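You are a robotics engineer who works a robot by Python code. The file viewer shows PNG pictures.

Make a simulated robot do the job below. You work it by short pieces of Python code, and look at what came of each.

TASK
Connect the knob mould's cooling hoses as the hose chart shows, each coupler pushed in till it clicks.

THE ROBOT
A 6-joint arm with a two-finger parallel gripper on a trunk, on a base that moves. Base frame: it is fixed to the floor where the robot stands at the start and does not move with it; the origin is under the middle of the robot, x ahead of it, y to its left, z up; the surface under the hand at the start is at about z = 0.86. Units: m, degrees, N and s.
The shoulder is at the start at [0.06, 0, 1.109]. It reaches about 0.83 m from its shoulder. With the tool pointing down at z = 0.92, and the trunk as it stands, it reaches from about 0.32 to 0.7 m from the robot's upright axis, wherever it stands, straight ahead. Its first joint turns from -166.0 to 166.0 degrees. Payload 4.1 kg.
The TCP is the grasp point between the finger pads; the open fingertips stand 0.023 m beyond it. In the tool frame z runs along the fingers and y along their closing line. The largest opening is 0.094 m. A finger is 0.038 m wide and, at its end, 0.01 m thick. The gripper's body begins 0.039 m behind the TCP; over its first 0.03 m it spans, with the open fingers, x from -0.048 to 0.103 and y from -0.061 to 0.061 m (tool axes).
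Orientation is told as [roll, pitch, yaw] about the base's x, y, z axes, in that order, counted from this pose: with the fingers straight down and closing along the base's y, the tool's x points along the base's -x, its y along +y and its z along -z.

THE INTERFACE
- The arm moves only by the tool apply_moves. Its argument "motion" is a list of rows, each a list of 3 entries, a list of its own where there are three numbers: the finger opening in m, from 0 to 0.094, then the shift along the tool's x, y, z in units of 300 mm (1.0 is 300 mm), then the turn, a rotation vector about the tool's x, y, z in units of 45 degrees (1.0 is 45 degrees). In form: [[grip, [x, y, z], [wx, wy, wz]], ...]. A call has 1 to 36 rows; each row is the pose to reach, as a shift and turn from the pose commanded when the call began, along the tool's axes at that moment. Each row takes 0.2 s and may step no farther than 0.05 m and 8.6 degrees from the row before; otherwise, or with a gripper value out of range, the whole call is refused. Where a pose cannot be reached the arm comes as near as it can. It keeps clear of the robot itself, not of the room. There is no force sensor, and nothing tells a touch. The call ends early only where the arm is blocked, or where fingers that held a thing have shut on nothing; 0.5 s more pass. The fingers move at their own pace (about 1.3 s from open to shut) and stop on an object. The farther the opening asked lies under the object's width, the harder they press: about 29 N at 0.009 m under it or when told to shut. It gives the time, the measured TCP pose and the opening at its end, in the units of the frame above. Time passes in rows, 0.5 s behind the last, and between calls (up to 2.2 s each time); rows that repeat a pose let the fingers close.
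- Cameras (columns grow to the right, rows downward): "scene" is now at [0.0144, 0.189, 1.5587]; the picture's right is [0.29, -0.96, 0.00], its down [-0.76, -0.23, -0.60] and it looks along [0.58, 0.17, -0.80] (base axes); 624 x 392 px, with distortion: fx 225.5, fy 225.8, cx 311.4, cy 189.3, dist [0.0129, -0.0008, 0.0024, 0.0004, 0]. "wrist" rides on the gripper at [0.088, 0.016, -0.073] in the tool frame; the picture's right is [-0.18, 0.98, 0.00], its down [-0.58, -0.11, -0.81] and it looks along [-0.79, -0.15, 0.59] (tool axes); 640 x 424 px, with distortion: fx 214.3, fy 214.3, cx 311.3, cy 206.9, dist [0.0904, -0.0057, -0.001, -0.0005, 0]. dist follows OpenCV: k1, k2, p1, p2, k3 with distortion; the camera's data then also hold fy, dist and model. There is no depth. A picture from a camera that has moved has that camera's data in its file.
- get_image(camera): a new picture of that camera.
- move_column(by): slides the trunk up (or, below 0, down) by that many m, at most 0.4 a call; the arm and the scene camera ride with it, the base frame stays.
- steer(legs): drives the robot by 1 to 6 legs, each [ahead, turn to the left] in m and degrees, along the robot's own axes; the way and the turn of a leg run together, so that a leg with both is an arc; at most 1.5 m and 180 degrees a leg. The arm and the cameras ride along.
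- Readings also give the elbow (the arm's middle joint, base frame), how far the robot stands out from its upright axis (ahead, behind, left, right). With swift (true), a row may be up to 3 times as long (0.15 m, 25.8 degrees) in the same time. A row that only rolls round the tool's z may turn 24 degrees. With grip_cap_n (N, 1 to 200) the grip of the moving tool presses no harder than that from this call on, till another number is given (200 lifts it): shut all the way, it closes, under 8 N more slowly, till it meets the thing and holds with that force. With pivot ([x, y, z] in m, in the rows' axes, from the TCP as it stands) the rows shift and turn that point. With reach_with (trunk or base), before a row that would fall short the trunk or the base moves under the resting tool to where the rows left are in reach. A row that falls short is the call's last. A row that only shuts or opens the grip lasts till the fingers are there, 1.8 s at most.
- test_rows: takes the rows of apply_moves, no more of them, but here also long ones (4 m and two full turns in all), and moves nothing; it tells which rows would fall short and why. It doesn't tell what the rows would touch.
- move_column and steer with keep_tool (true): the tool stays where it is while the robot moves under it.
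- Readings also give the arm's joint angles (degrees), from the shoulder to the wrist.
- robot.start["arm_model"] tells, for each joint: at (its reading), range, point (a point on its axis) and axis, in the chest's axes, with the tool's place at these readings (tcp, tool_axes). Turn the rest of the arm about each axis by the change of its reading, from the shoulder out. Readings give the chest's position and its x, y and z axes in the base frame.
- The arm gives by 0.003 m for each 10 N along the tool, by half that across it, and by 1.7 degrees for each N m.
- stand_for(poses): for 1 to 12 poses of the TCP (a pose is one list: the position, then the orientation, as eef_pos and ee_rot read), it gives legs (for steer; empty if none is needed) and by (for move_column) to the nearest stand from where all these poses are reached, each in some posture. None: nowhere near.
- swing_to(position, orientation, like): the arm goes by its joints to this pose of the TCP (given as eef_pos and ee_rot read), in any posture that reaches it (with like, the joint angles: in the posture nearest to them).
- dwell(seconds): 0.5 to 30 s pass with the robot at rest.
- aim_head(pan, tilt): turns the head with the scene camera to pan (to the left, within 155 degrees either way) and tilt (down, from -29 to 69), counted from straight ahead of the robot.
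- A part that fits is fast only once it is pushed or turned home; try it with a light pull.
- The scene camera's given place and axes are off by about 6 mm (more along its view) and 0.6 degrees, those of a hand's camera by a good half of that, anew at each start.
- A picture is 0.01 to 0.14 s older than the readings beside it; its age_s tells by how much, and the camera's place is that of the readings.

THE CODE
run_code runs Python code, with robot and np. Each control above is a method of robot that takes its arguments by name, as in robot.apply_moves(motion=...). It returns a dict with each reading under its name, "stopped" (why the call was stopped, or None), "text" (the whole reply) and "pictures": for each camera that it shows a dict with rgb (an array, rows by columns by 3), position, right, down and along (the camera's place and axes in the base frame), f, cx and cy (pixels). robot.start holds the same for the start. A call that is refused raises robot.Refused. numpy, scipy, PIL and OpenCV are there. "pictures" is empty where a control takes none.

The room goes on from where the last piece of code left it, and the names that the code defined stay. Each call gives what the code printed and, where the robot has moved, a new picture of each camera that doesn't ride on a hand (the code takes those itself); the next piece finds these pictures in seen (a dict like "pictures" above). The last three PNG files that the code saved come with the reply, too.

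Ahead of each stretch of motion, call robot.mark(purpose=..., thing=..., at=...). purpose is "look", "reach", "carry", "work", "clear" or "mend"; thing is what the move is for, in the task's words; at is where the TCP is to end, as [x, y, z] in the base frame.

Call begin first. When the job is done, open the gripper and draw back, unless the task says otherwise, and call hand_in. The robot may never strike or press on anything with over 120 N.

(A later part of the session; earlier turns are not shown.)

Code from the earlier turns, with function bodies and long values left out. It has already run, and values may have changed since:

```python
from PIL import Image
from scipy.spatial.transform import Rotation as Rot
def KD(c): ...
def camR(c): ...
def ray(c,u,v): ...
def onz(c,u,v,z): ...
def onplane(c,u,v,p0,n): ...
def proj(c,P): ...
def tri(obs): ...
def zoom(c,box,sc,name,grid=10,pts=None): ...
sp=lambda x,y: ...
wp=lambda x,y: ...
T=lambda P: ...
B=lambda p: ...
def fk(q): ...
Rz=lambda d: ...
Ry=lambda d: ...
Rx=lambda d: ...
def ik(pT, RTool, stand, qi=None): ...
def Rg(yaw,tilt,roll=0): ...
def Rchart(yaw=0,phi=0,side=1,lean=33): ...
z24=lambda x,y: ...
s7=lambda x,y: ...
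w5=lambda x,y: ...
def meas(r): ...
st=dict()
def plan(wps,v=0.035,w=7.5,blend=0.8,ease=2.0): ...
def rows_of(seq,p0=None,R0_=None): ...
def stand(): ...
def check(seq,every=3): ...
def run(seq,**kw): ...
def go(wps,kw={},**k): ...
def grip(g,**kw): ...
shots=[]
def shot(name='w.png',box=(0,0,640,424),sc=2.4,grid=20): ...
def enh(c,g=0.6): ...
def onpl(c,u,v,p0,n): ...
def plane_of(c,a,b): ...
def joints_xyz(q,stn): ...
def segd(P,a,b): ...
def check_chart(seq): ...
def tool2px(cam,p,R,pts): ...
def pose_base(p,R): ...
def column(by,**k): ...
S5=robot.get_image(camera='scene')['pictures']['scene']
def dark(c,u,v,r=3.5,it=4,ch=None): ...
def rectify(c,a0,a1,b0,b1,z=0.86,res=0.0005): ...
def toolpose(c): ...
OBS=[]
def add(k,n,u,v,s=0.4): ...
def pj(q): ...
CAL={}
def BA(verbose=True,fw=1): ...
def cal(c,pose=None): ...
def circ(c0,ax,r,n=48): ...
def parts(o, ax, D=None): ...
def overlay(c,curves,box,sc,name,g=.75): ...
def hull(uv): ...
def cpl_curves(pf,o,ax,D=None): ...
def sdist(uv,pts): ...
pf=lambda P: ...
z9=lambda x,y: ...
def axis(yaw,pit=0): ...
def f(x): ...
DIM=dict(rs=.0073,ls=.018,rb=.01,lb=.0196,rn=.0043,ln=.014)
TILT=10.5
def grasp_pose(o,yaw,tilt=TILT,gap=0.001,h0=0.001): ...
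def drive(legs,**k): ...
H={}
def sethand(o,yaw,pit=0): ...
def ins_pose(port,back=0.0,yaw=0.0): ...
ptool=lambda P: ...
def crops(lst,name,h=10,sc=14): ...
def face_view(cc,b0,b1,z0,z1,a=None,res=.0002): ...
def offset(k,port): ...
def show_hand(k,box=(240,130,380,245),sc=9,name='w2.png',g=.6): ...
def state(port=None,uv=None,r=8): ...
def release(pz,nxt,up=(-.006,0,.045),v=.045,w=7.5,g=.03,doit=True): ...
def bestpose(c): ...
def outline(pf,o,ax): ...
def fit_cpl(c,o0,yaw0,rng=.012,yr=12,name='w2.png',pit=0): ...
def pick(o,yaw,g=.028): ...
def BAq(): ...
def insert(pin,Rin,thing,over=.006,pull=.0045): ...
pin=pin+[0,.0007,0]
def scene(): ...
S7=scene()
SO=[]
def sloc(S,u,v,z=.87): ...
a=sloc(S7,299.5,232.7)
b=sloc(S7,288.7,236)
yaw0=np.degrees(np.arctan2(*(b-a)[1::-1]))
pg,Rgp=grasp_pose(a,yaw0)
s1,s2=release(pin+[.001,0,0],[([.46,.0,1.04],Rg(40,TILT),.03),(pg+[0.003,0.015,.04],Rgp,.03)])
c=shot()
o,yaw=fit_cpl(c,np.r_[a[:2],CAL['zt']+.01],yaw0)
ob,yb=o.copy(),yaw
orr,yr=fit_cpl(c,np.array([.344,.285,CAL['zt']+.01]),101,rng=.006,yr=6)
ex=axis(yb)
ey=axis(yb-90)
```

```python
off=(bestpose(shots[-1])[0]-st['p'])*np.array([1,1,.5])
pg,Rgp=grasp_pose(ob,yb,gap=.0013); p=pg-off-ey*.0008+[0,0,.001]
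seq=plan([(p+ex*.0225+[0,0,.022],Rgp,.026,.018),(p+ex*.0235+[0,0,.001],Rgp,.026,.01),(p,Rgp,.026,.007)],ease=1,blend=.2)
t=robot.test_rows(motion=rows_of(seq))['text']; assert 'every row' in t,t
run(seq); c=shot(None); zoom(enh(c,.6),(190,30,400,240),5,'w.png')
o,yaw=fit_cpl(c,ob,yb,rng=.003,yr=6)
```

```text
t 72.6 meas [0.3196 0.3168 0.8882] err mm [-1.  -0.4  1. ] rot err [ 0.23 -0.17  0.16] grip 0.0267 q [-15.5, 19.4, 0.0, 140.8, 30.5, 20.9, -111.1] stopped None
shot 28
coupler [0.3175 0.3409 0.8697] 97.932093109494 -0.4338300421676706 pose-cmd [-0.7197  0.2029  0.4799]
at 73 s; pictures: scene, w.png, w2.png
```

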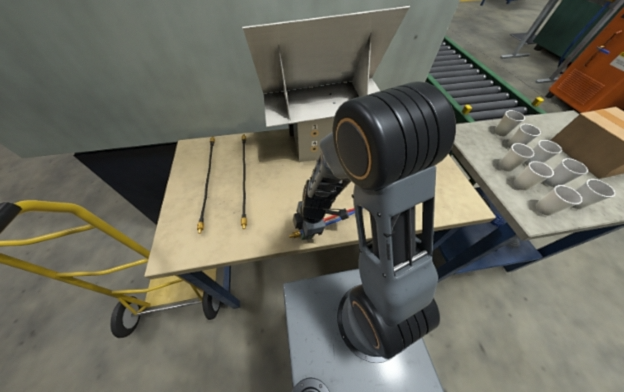

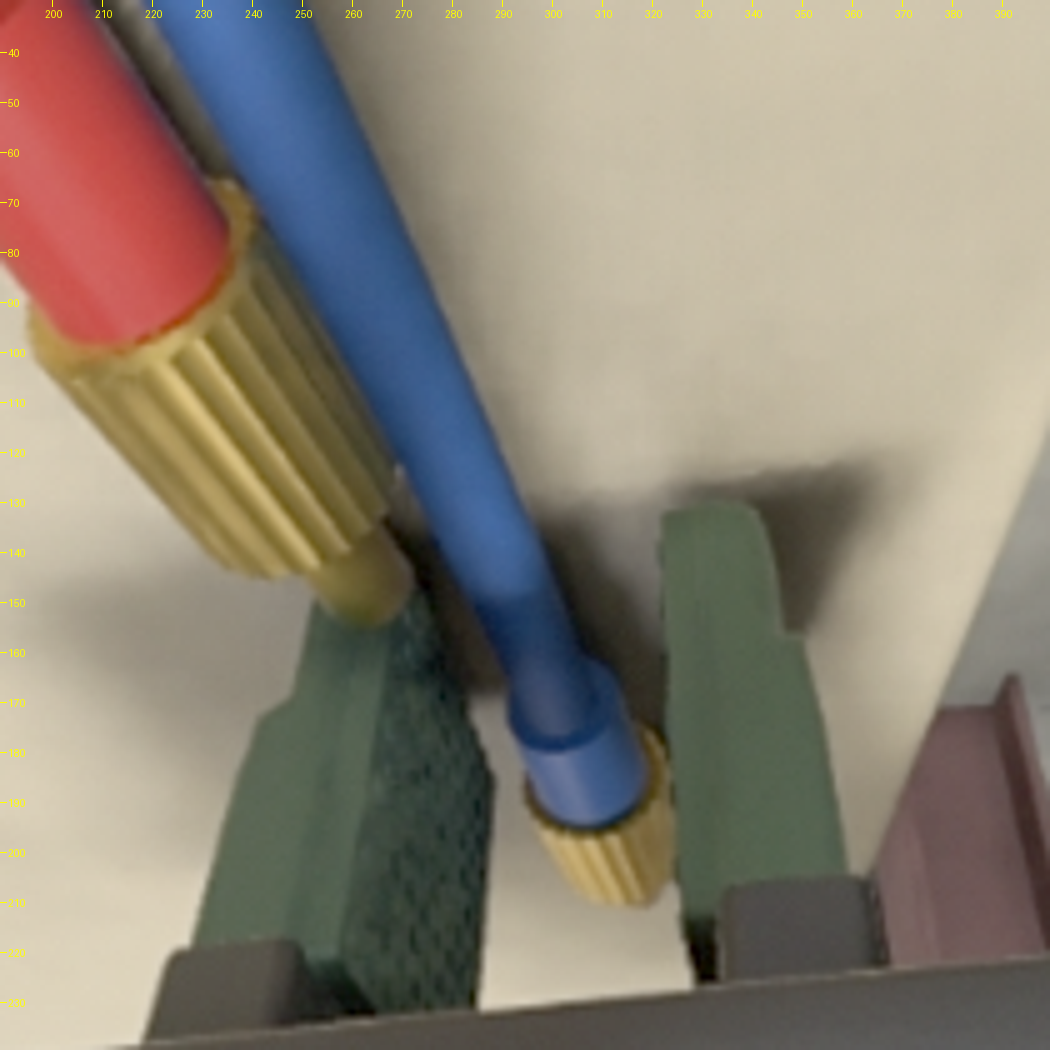

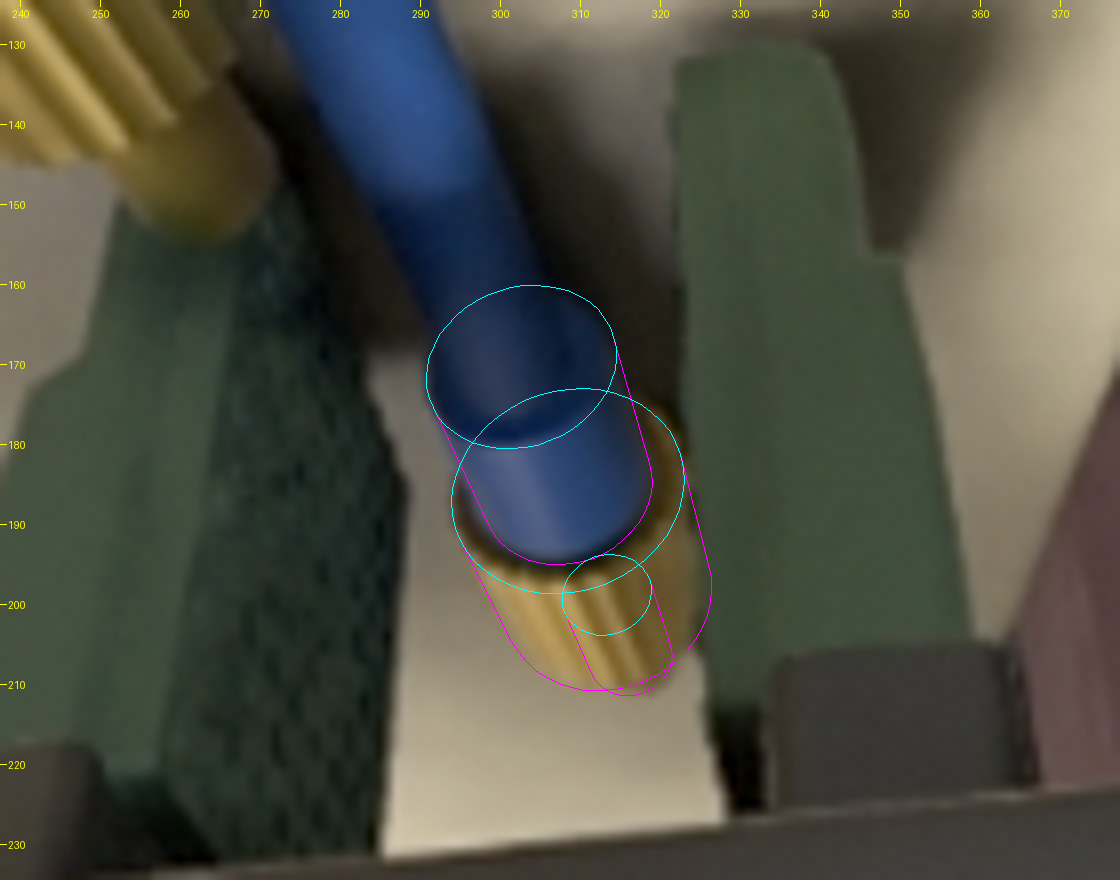

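```python
def hand_view(c):
    import os
    overlay(c,cpl_curves(ptool,H['o'],H['ax']),(275,150,335,225),10,'/tmp/a.png',g=.55); zoom(enh(c,.55),(275,150,335,225),10,'/tmp/b.png'); zoom(enh(shots[12],.55),(275,150,335,225),10,'/tmp/c.png')
    im=np.hstack([np.array(Image.open(f'/tmp/{k}.png')) for k in 'abc'])
    for k in 'abc': os.remove(f'/tmp/{k}.png')
    Image.fromarray(im).save('h.png')
p=st['p']+[0,0,-.0007]+ey*.0006
run([(p,Rgp,.026),(p,Rgp,0.0)]); c=shot(None); sethand(o,yaw); hand_view(c)
```

```text
t 73.5 meas [0.32   0.317  0.8868] err mm [-1.2 -0.2  0.3] rot err [ 0.23 -0.17  0.16] grip 0.0188 q [-15.5, 19.6, 0.0, 140.8, 30.7, 20.8, -111.3] stopped None
shot 29
in hand [-0.0203  0.      0.0213] 10.700169234899963
at 74 s; pictures: scene, h.png
```

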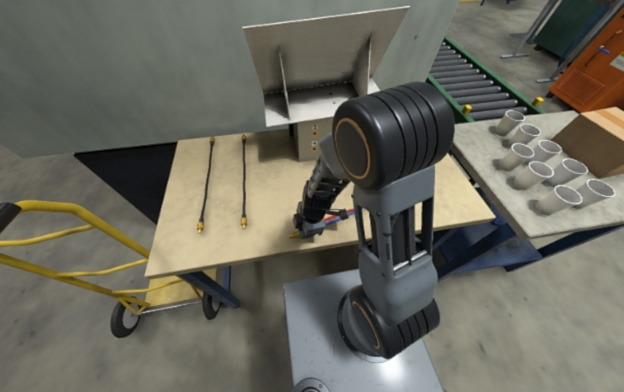

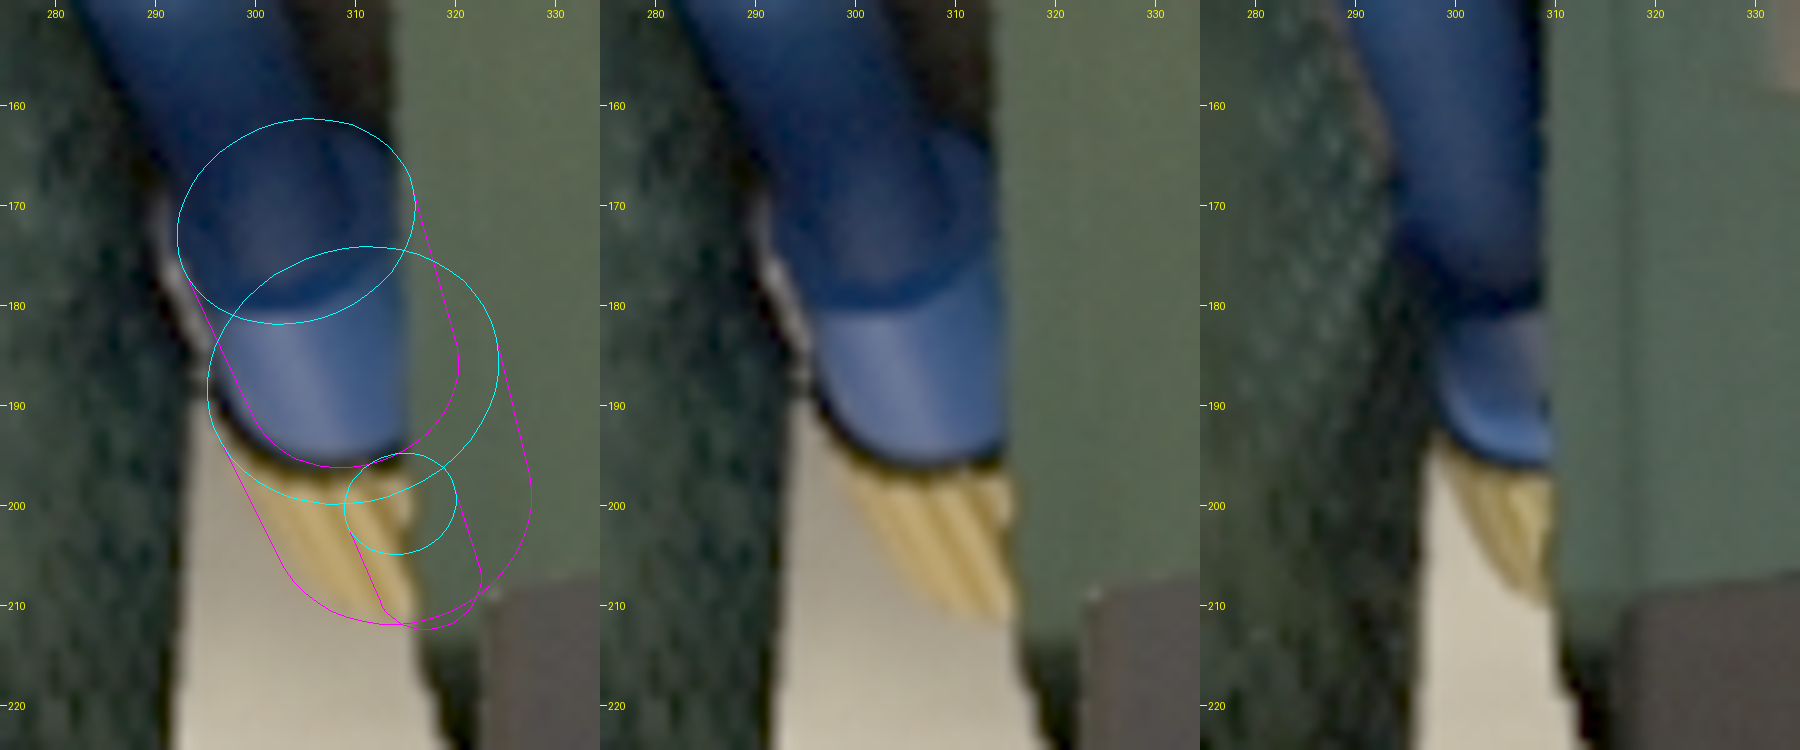

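```python
p=st['p']-ex*.002+ey*.0005
robot.mark(purpose='mend',thing='blue hose coupler',at=[float(x) for x in B(p)])
run([(st['p'],Rgp,.024),(p,Rgp,.024),(p,Rgp,0.0)]); c=shot(None); sethand(o,yaw); hand_view(c)
```

```text
t 74.7 meas [0.3207 0.3166 0.8863] err mm [-1.3  1.2 -0.2] rot err [ 0.13 -0.18  0.16] grip 0.0132 q [-15.2, 19.7, 0.0, 140.7, 30.7, 20.8, -111.6] stopped None
shot 30
in hand [-0.0213  0.      0.0208] 10.60016987897572
at 75 s; pictures: scene, h.png
```

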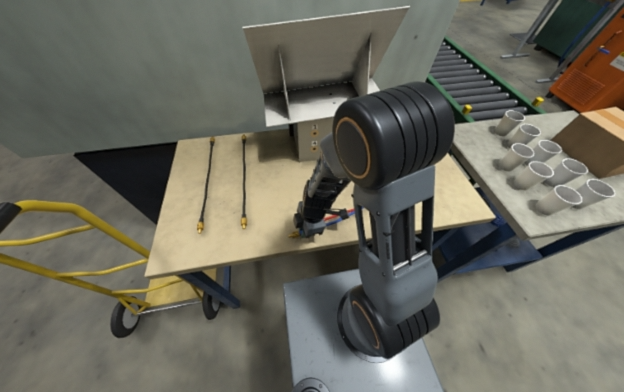

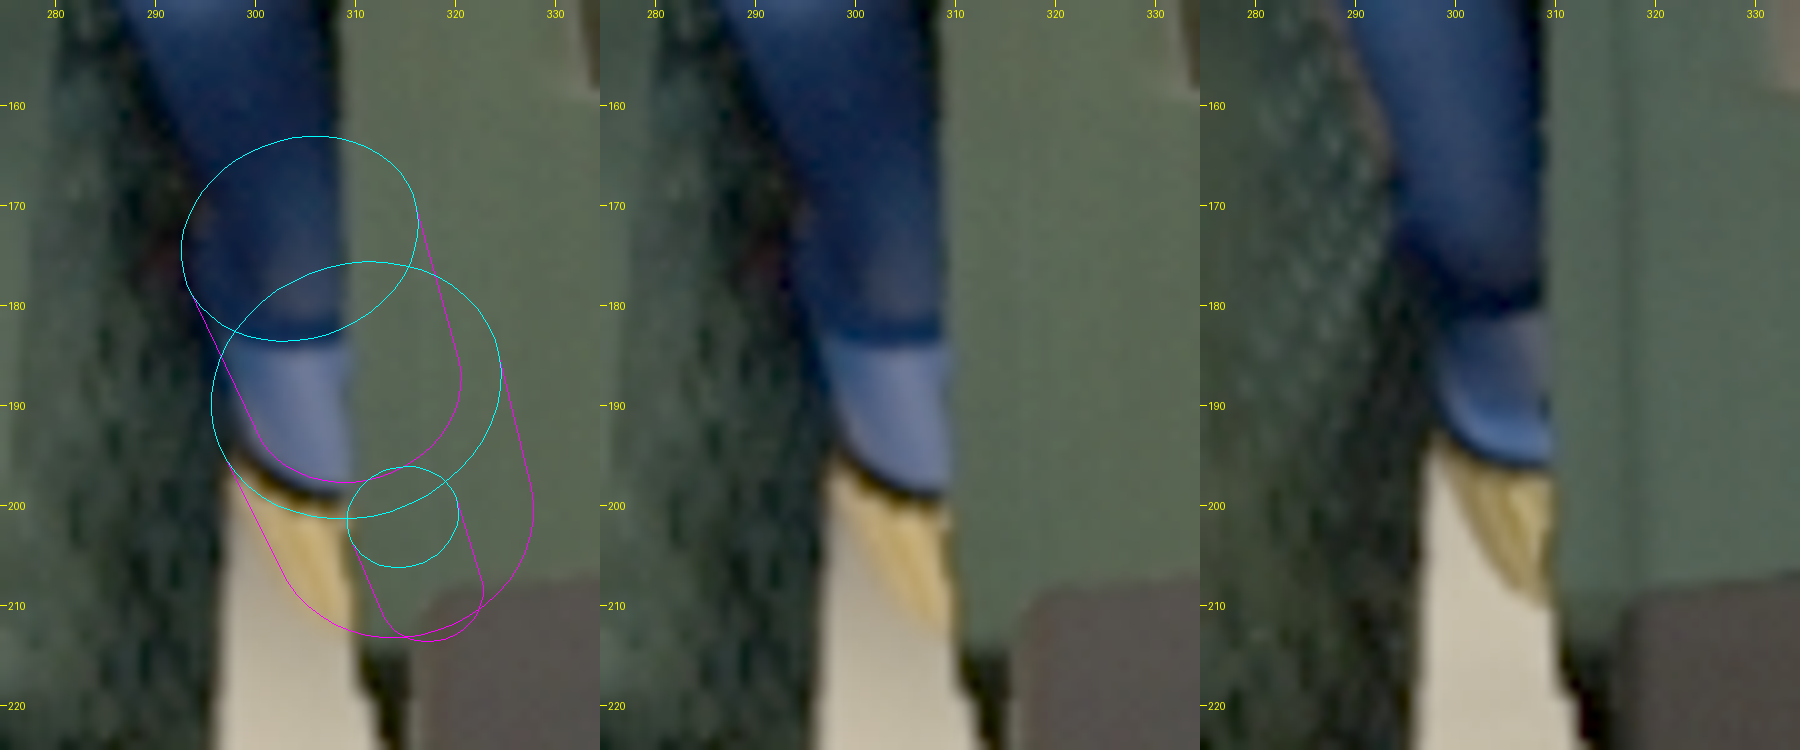

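```python
H['o']=np.array([-.0222,0,.0204])
pin,Rin=ins_pose(CAL['X']['p5']); print(pin)
seq=plan([(st['p']+[.008,.002,.05],Rg(95,TILT),0.0),([.39,.285,.975],Rg(62,TILT)),([.46,.20,.965],Rg(22,TILT)),(pin-[.06,-.003,-.004],Rg(2,TILT)),(pin-[.02,0,0],Rin,0.0,.022)],v=.04)
t=robot.test_rows(motion=rows_of(seq+[(pin+[.007,0,0],Rin,0)]))['text']; print(len(seq),t); assert 'every row' in t
robot.mark(purpose='carry',thing='blue hose coupler to port 5',at=[float(x) for x in B(pin)])
run(seq); c=shot()
def localize(port,free):
    k=len(shots)-1; cc=cal(shots[k],bestpose(shots[k]))
    for n in free:
        u,v=proj(cc,B(CAL['X'][n]))[0]
        if 12<u<628 and 12<v<412:
            uv=dark(cc,u,v,r=10); print(n,np.round([u,v],1),uv); add(k,n,*uv,.3)
    BAq(); d=offset(k,port); show_hand(k,box=(190,130,440,245),sc=6); return d
d=localize('p5',['p4','p6'])
```

```text
[0.5815 0.1545 0.9407]
18 every row is in reach
t 78.7 meas [0.5605 0.1549 0.9409] err mm [-1.   0.4  0.2] rot err [0.1  0.   0.12] grip 0.0131 q [6.5, 35.5, 0.0, 97.3, 2.1, 36.6, -8.1] stopped None
shot 31
p4 [420.8 202. ] (np.float64(419.76), np.float64(203.83))
p6 [230.3 222.6] (np.float64(235.16), np.float64(225.51))
  res W0 s8 [-0.3577  1.5474]
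cost 47.8074990135703 339 dp [-0.8235  4.4202 -2.6042] [0.4401 0.2905 0.7081] dr [-0.2782  0.054   0.1213] [0.0837 0.0992 0.1116] zt 0.8600974524113306 0.0008811749528005606 df [-0.6763  0.908  -0.209 ]
tip-port mm [-12.1383  -0.9903   0.0063] yaw,pitch [0.0495 0.1038]
at 79 s; pictures: scene, w.png, w2.png
```

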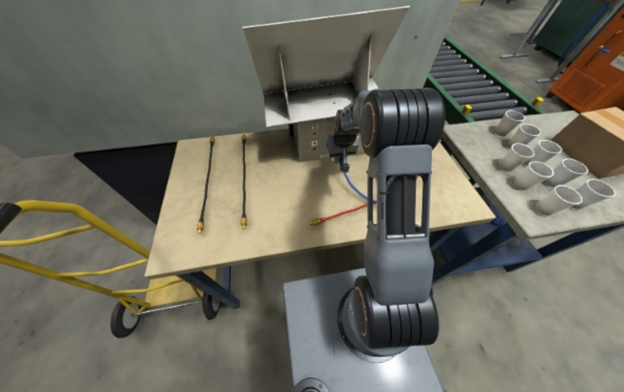

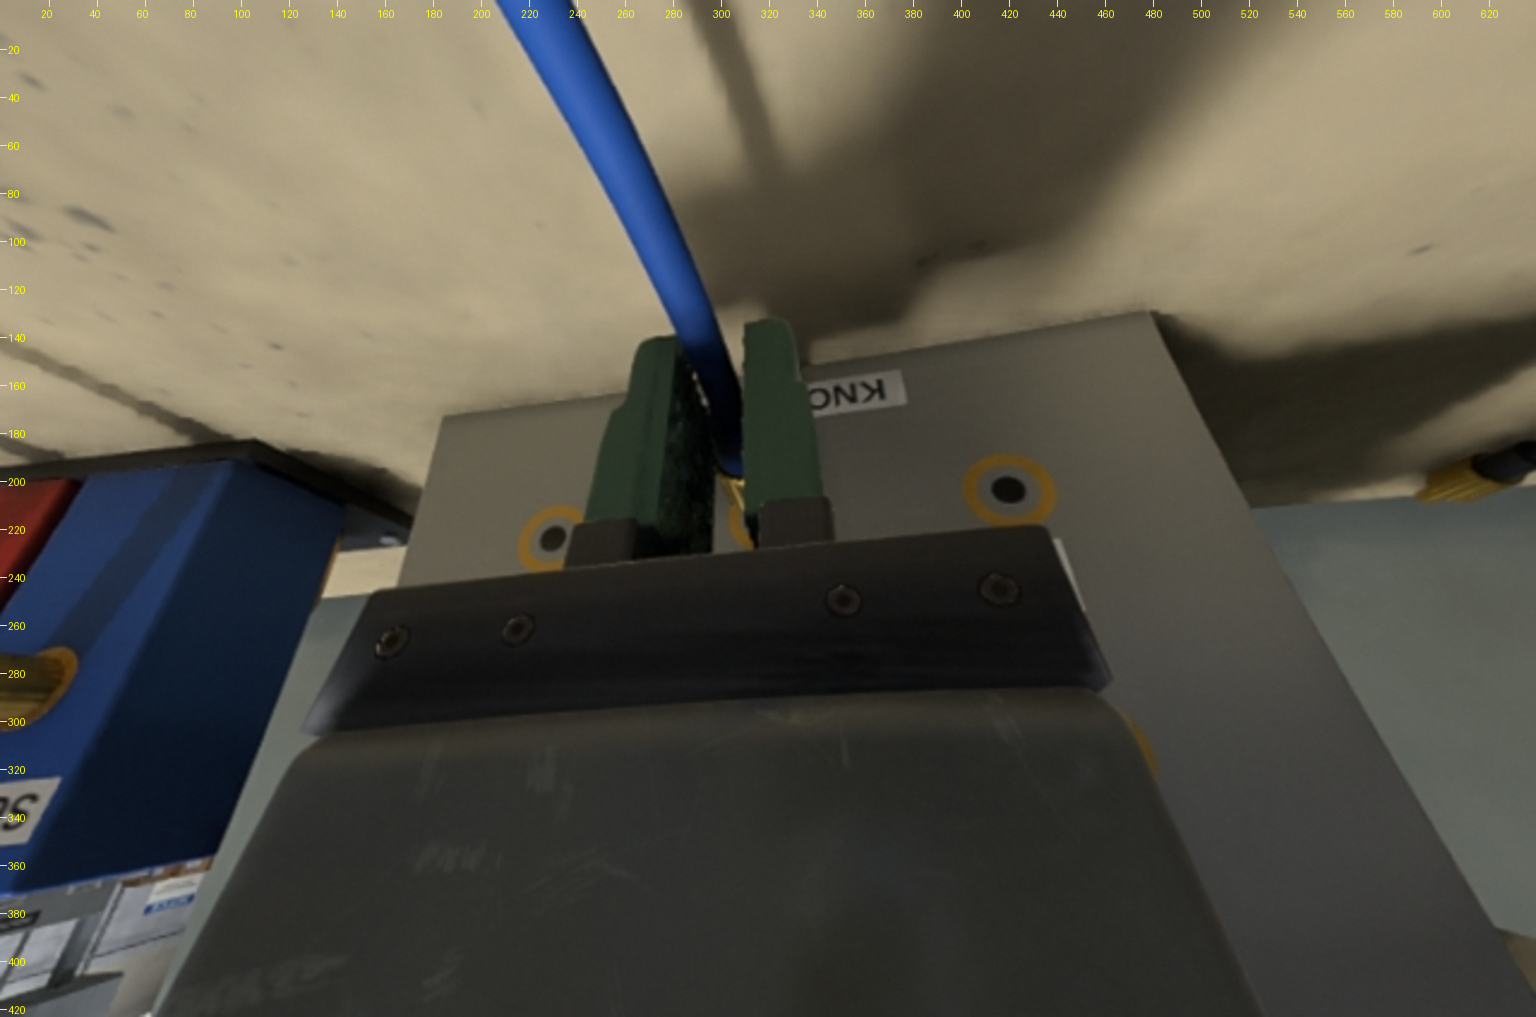

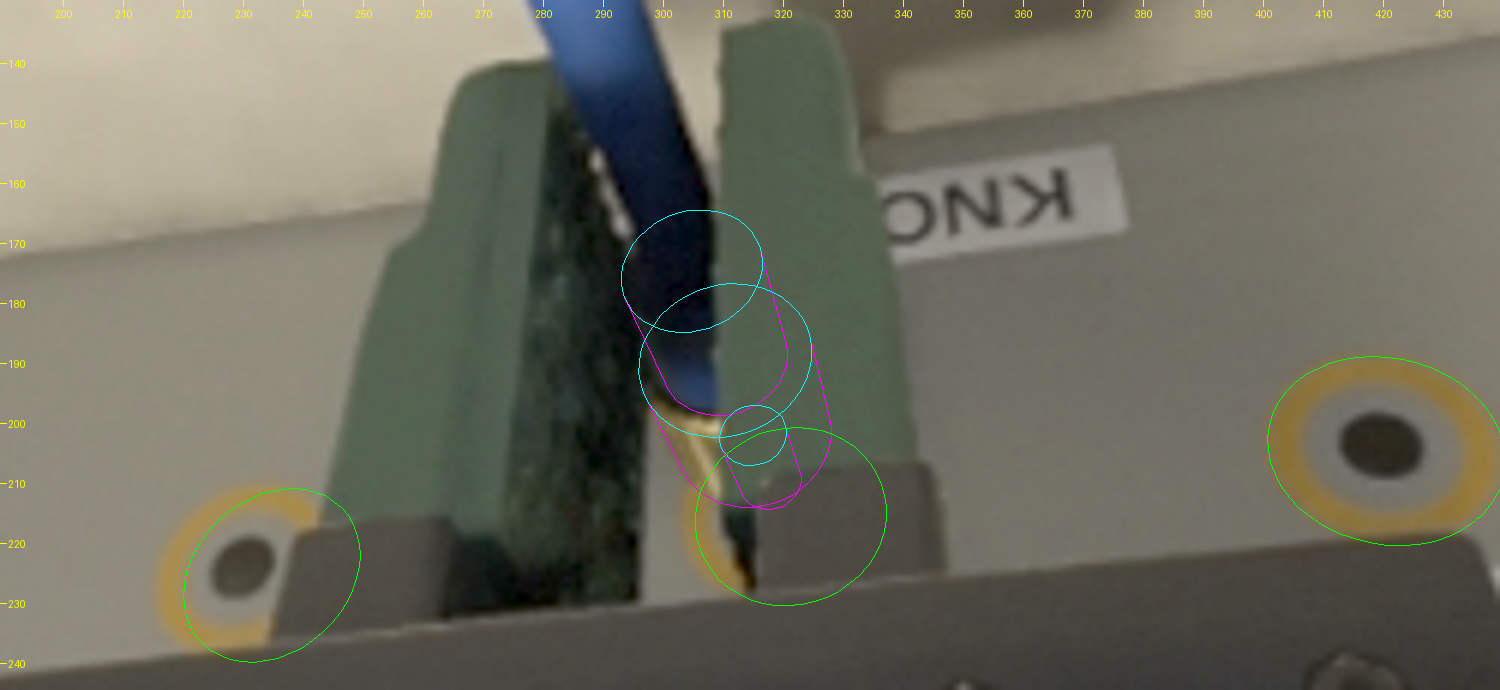

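```python
OBS[:]=[x for x in OBS if not(x[0]==31 and x[1]=='p6')]
add(31,'p6',*dark(c,230,224,r=6.5),.3); print(OBS[-1]); add(31,'sML',479,128.3,.8); add(31,'sMR',184,172.7,.8)
BAq(); d=offset(31,'p5'); show_hand(31,box=(190,130,440,245),sc=6)
print(st['p']-d+[DIM['ln'],0,0],pin)
```

```text
(31, 'p6', np.float64(230.11), np.float64(223.96), 0.3)
  res W0 s8 [-0.3524  1.5472]
cost 32.954540601442645 343 dp [-1.1435  4.414  -2.2295] [0.4194 0.2806 0.6843] dr [-0.2293  0.0789  0.097 ] [0.0816 0.0984 0.1081] zt 0.8602644661034802 0.0008510808916209425 df [-0.7399  0.8264 -0.138 ]
tip-port mm [-7.6193  0.5794 -0.8215] yaw,pitch [0.1852 0.0983]
[0.5831 0.1539 0.9415] [0.5815 0.1545 0.9407]
at 79 s; pictures: w2.png
```

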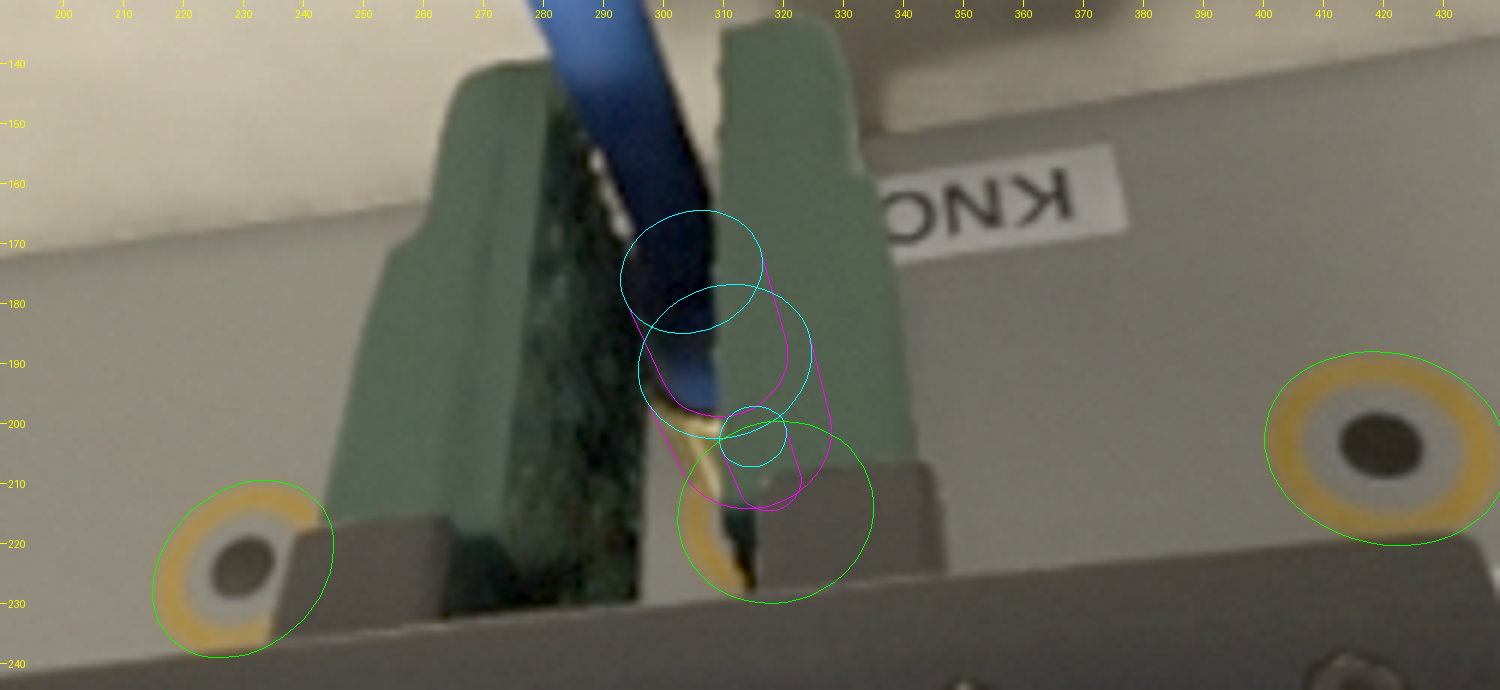

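```python
pin=st['p']-d+[DIM['ln'],0,0]
insert(pin,Rin,'blue hose coupler into port 5')
def depth_check(port,free,ks):
    for k in ks:
        k%=len(shots); cc=cal(shots[k],bestpose(shots[k]))
        for n in free:
            u,v=proj(cc,B(CAL['X'][n]))[0]; rr=np.linalg.norm(proj(cc,B(CAL['X'][n]+[0,.0078,0]))[0]-[u,v])
            uv=dark(cc,u,v,r=rr); print(k,n,np.round([u,v],1),np.array(uv)); add(k,n,*uv,.3)
    BAq()
    return [offset(k%len(shots),port) for k in ks]
depth_check('p5',['p4','p6'],[-2,-1]);
```

```text
t 79.8 meas [0.575  0.1537 0.9415] err mm [-2.2 -0.2 -0. ] rot err [0.1  0.3  0.32] grip 0.0131 q [6.4, 37.8, 0.0, 93.1, 2.1, 38.8, -8.2] stopped None
shot 32
entry err [-2.3493  0.0031 -0.3089]
t 80.7 meas [0.5814 0.1537 0.9409] err mm [-7.7 -0.2 -0.6] rot err [0.1  0.8  0.22] grip 0.0131 q [6.2, 39.4, 0.0, 90.3, 1.8, 40.8, -7.7] stopped None
shot 33
t 81.4 meas [0.5812 0.1539 0.9406] err mm [ 2.6 -0.  -0.9] rot err [0.2  0.   0.14] grip 0.0131 q [6.3, 38.4, 0.0, 91.9, 1.9, 39.1, -7.7] stopped None
shot 34
pushed [-1.9528 -0.2497 -0.3494] pulled [-1.602  -0.1699 -1.4726]
33 p4 [429.4 189.9] [428.65 189.76]
33 p6 [217.5 214.6] [217.36 214.14]
34 p4 [429.8 189.8] [428.48 189.35]
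34 p6 [217.  214.9] [217.52 213.61]
  res W0 s8 [-0.3577  1.5574]
cost 36.36744408222708 363 dp [-1.1112  4.4806 -2.3769] [0.4003 0.2751 0.6704] dr [-0.1996  0.0933  0.0958] [0.0788 0.0969 0.1031] zt 0.8601735282945605 0.0008244231907980945 df [-0.7302  0.8448 -0.2076]
tip-port mm [13.0474 -0.0379 -0.4739] yaw,pitch [ 0.1616 -0.8604]
tip-port mm [13.2318 -0.0275  0.0114] yaw,pitch [0.1075 0.1109]
at 81 s; pictures: scene, h.png
```

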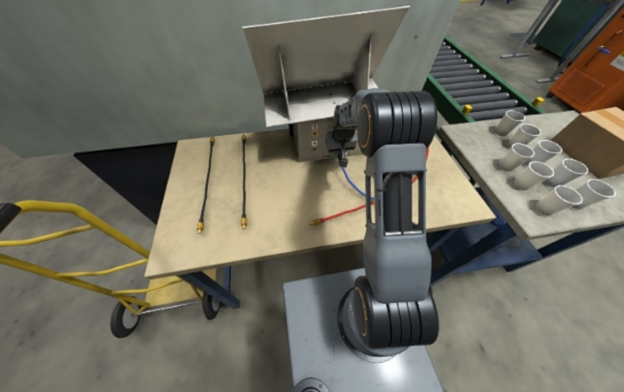

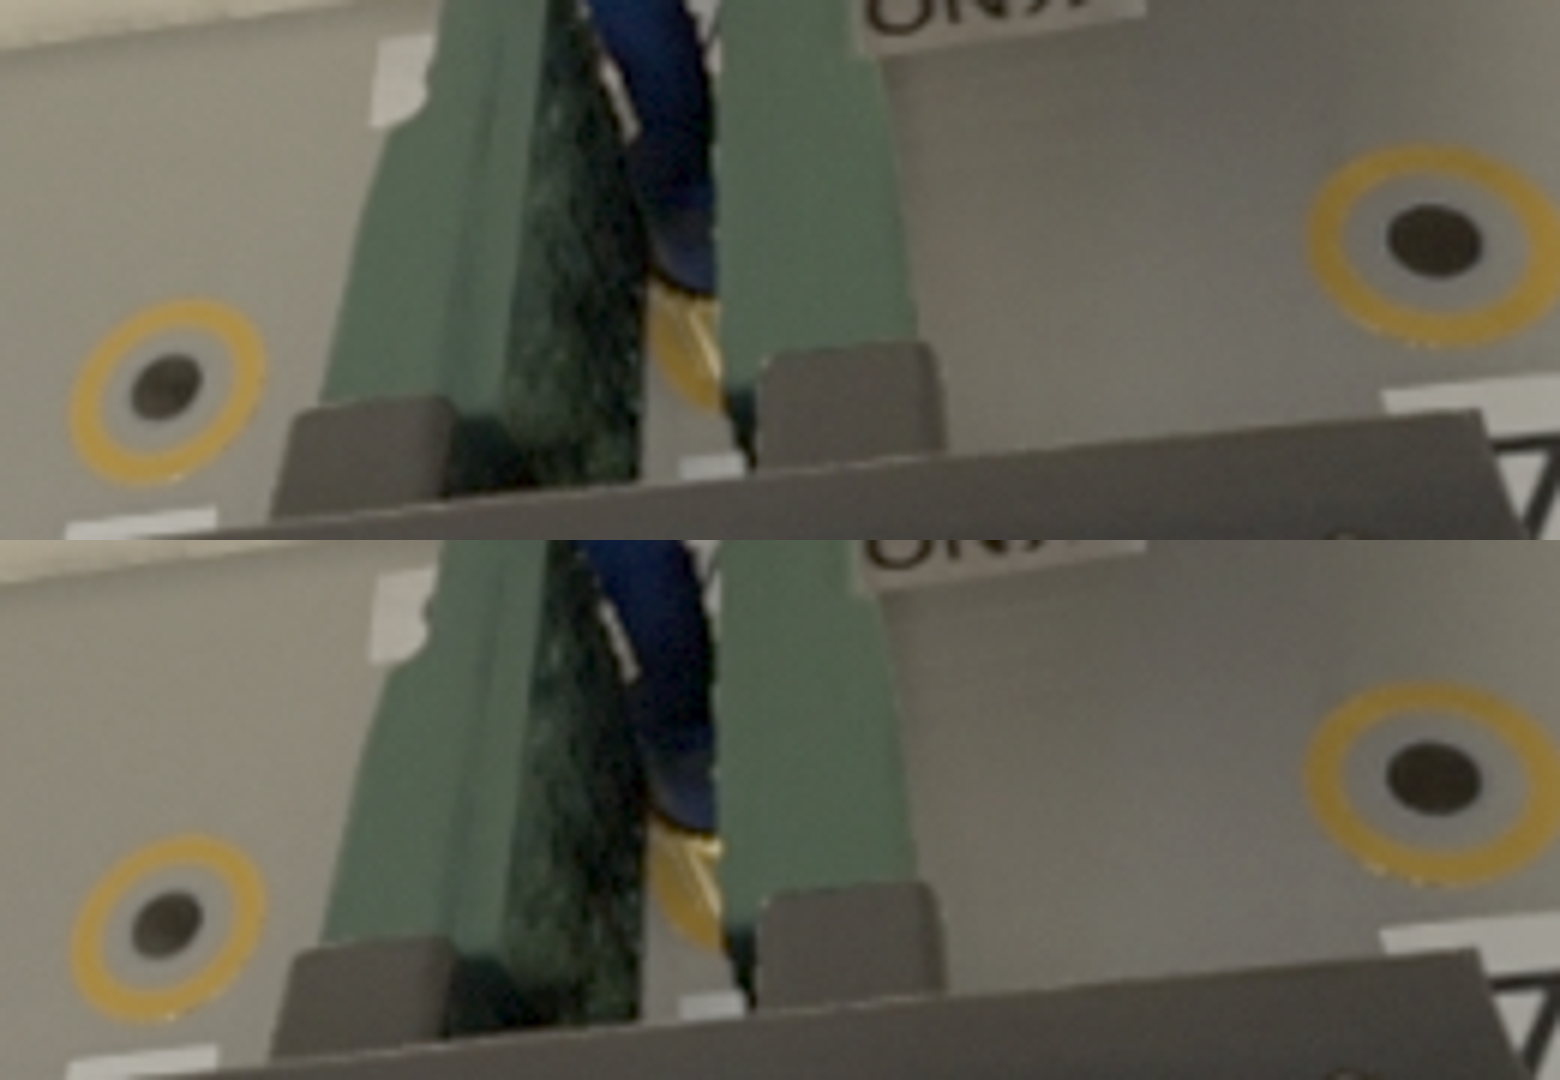

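```python
S8=scene(); zoom(S8,(185,200,265,250),14,'s.png',grid=5)
cc=cal(shots[4]); a=T(onz(cc,*z24(1390,381),.87)); b=T(onz(cc,*z24(1463,386),.87)); print(a,b,sloc(S8,243.5,220.5),sloc(S8,243.5,230.5))
a=np.array([.404,.516,.87]); pg,Rgp=grasp_pose(a,180)
s1,s2=release(pin+[-.0005,0,-.0003],[([.50,.33,.99],Rg(80,TILT),.03),(pg+[0.003,0,.04],Rgp,.03)],up=(-.022,0,.035))
print(len(s1+s2)); check(s1+s2,4)
```

```text
[0.4    0.5135 0.87  ] [0.3659 0.5111 0.87  ] [0.393  0.5153 0.87  ] [0.3566 0.5153 0.87  ]
30
0 [0.5826 0.1539 0.9412] [ 6.1 38.6 91.5  1.8 39.4 -7.3] 0.0
4 [0.5594 0.1605 0.975 ] [  5.8  31.5  96.9   2.4  41.1 -10.4] 0.0
8 [0.5364 0.2244 0.9817] [  0.   27.7 101.9   8.4  41.7 -37.8] 0.0
12 [0.5139 0.2895 0.9868] [ -6.8  26.1 103.4  12.2  45.  -62.9] 0.0
16 [0.4923 0.3508 0.983 ] [-14.   27.3 102.3  13.6  48.8 -86. ] 0.0
20 [0.4718 0.4059 0.9644] [ -21.2   31.2   99.6   13.2   51.7 -108. ] 0.0
24 [0.4513 0.4609 0.9458] [ -28.9   36.2   94.7   10.9   55.1 -128.2] 0.0
28 [0.4322 0.5126 0.9284] [ -36.2   41.6   88.6    7.6   58.3 -146.4] 0.0
29 [0.4309 0.516  0.9273] [ -36.7   42.    88.1    7.3   58.5 -147.6] 0.0
would fall short: row 30 (row 30: joint 6 at its end (1 is at the shoulder); short by 0.002 m and 48.0 degrees; another posture of the arm reaches the last pose; with reach_with the robot looks for a place from which the rows are in reach)
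at 81 s; pictures: scene, s.png
```

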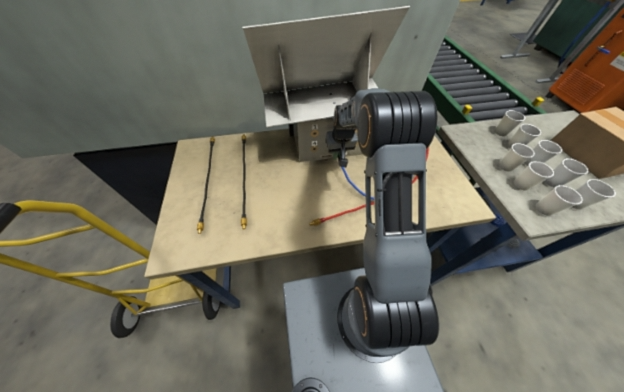

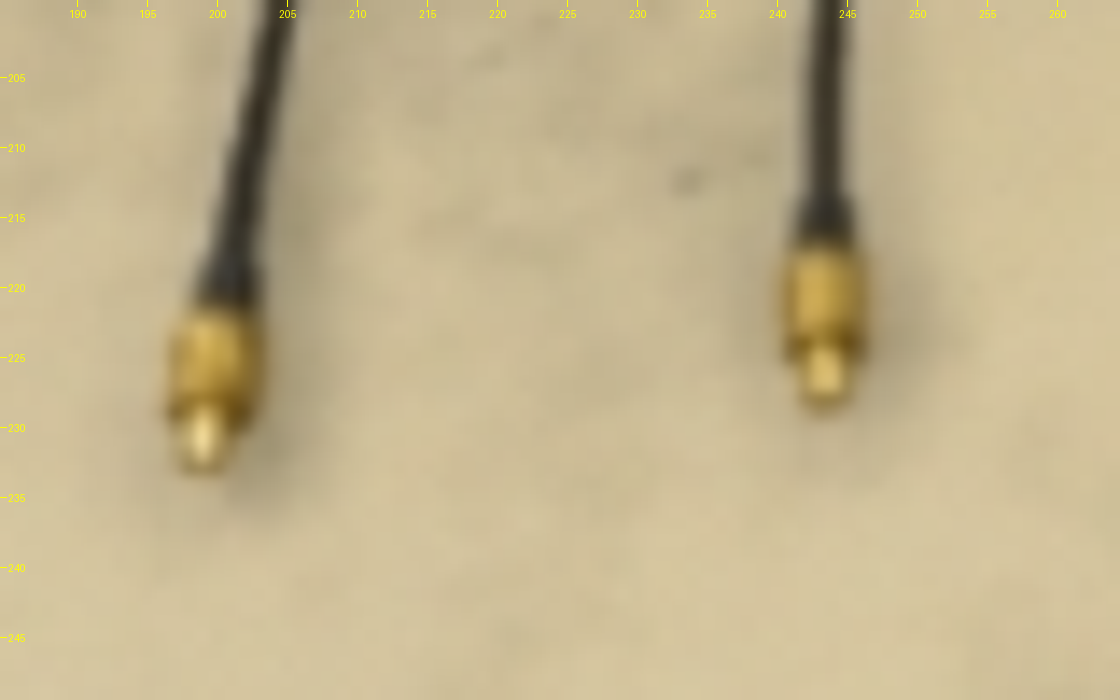

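```python
def rows_of(seq):
    p0,Rr=st['p'],st['R']; out=[]; prev=np.zeros(3)
    for p,R,g in seq:
        rv=Rot.from_matrix(Rr.T@R).as_rotvec(); n=np.linalg.norm(rv)
        if n>1:
            alt=rv*(1-2*np.pi/n)
            if np.linalg.norm(alt-prev)<np.linalg.norm(rv-prev): rv=alt
        prev=rv; out.append([float(g),[float(a) for a in Rr.T@(p-p0)/0.3],[float(a) for a in np.degrees(rv)/45]])
    return out
a=np.array([.400,.515,.87]); pg,Rgp=grasp_pose(a,180)
s1,s2=release(pin+[-.0005,0,-.0003],[([.50,.33,.99],Rg(80,TILT),.03),(pg+[0.003,0,.04],Rgp,.03)],up=(-.022,0,.035),w=8.2)
t=robot.test_rows(motion=rows_of(s1+s2))['text']; print(t); assert 'every row' in t
robot.mark(purpose='clear',thing='blue hose coupler',at=[float(x) for x in B(pin)]); run(s1)
c=shot(None); zoom(enh(c,.7),(200,130,450,245),6,'h.png')
robot.mark(purpose='reach',thing='black hose coupler',at=[float(x) for x in B(pg)]); run(s2)
c=shot(); o,yaw=fit_cpl(c,np.r_[a[:2],CAL['zt']+.01],180,rng=.009,yr=6)
```

```text
every row is in reach
t 82.3 meas [0.5823 0.154  0.9424] err mm [-0.4  0.1  1.2] rot err [ 0.1  -0.1   0.12] grip 0.0303 q [6.3, 38.6, 0.0, 91.4, 1.9, 39.4, -7.7] stopped None
shot 35
t 88.0 meas [0.4273 0.5145 0.9272] err mm [ 0.4 -0.5 -0.1] rot err [-0.2   0.1   0.14] grip 0.0303 q [-36.7, 41.4, 0.0, 89.2, 7.4, 58.2, -147.8] stopped None
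shot 36
coupler [0.402  0.5133 0.8702] 180.2888003063912 -0.33831474248943577 pose-cmd [-0.1039 -0.159   0.1385]
at 88 s; pictures: scene, h.png, w.png, w2.png
```

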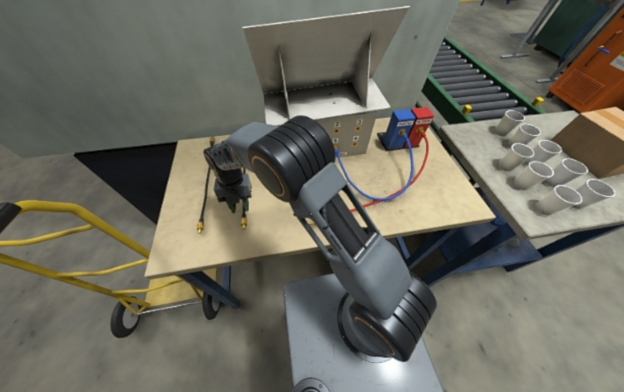

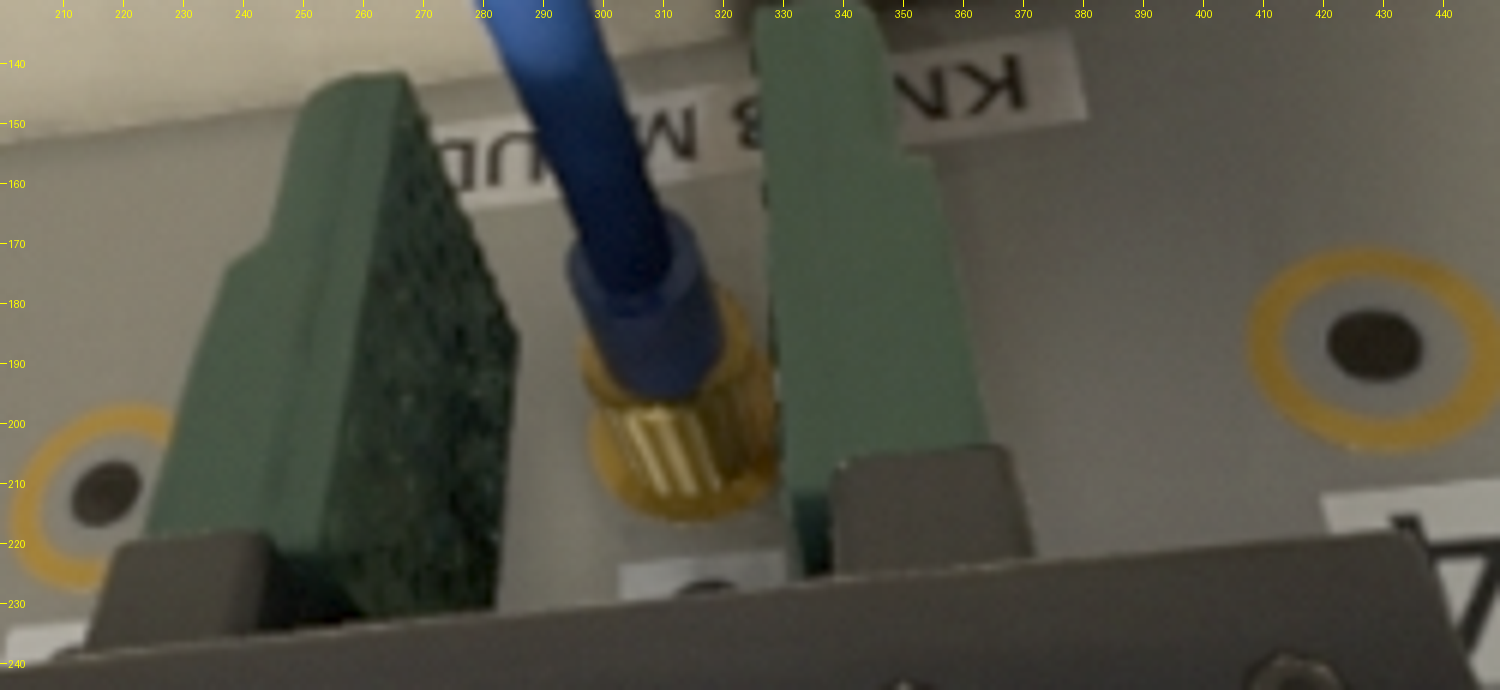

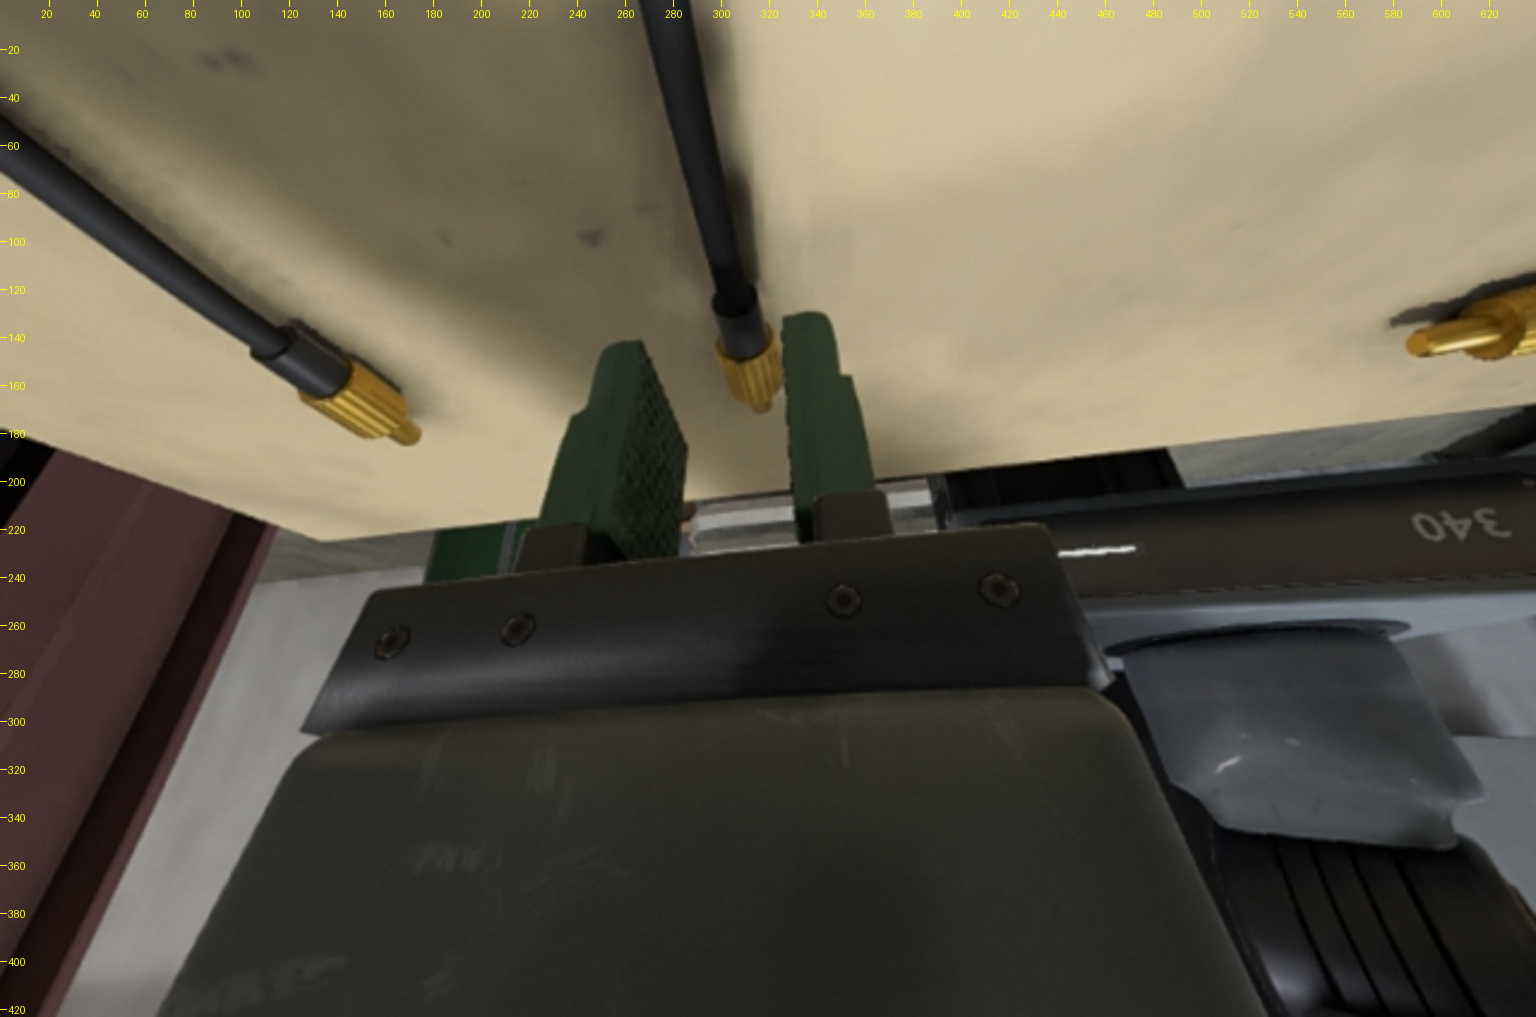

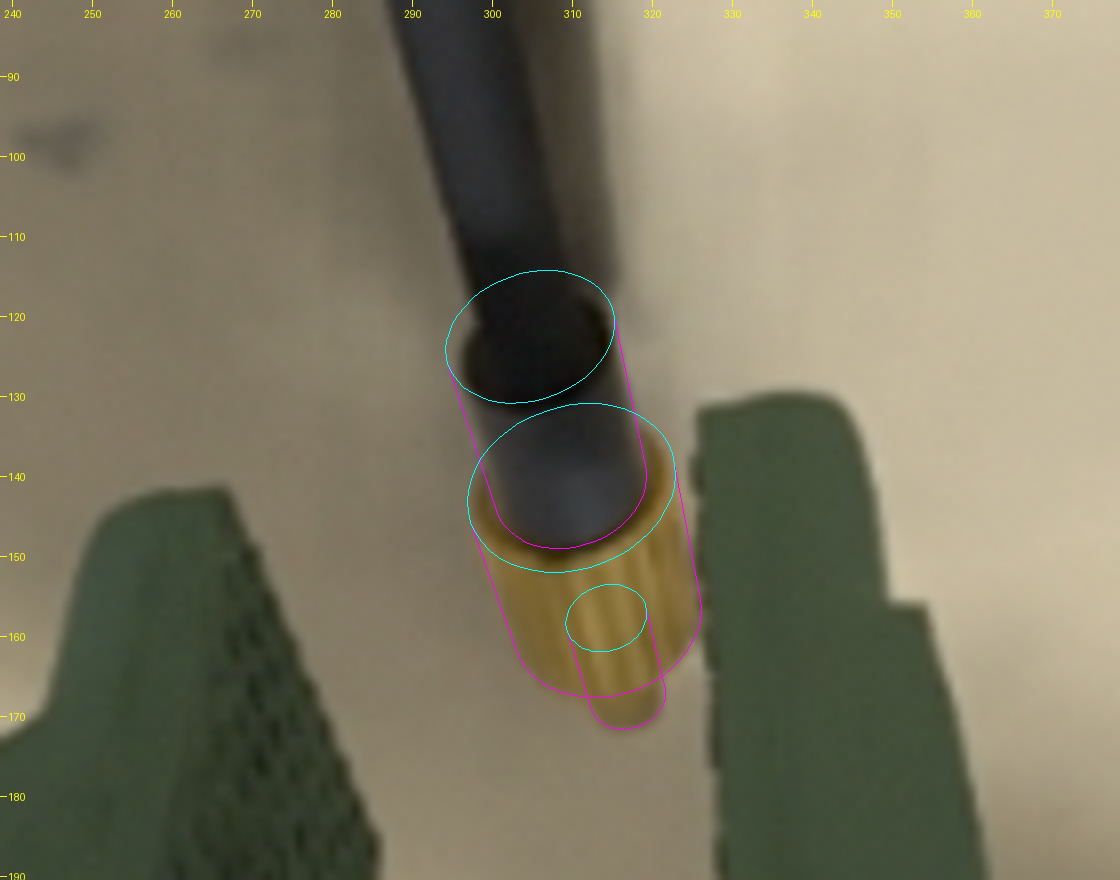

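```python
DIM['rs']=.0065
o1,yaw1=fit_cpl(c,np.array([.404,.655,CAL['zt']+.01]),180,rng=.009,yr=6)
o,yaw=fit_cpl(c,o,180,rng=.0015,yr=0,name='w.png')
def pick(o,yaw,g=.028,gap=.002):
    off=(bestpose(shots[-1])[0]-st['p'])*np.array([1,1,.6])
    pg,Rgp=grasp_pose(o,yaw,gap=gap,h0=.0008); p=pg-off
    mid=p+[0,0,min(.018,(st['p']-p)[2]*.55)]
    seq=plan([(mid,Rgp,g,.018),(p,Rgp,g,.01)],ease=1,blend=.25)+[(p,Rgp,0.0)]
    t=robot.test_rows(motion=rows_of(seq))['text']; assert 'every row' in t,t
    run(seq); c=shot(None); sethand(o,yaw); hand_view(c)
pick(o,yaw)
```

```text
coupler [0.4103 0.6485 0.8702] 179.87704987316954 -0.38426460824950764 pose-cmd [-0.1039 -0.159   0.1385]
coupler [0.4012 0.5132 0.8702] 179.82117073497315 -0.36695637327864994 pose-cmd [-0.1039 -0.159   0.1385]
t 90.1 meas [0.4261 0.5127 0.8867] err mm [-0.1 -0.6 -0.3] rot err [-0.1  0.1 -0.2] grip 0.0135 q [-36.5, 45.6, 0.0, 89.8, 7.9, 53.4, -148.3] stopped None
shot 37
in hand [-0.0208  0.      0.021 ] 10.600363650944901
at 90 s; pictures: scene, w2.png, w.png, h.png
```

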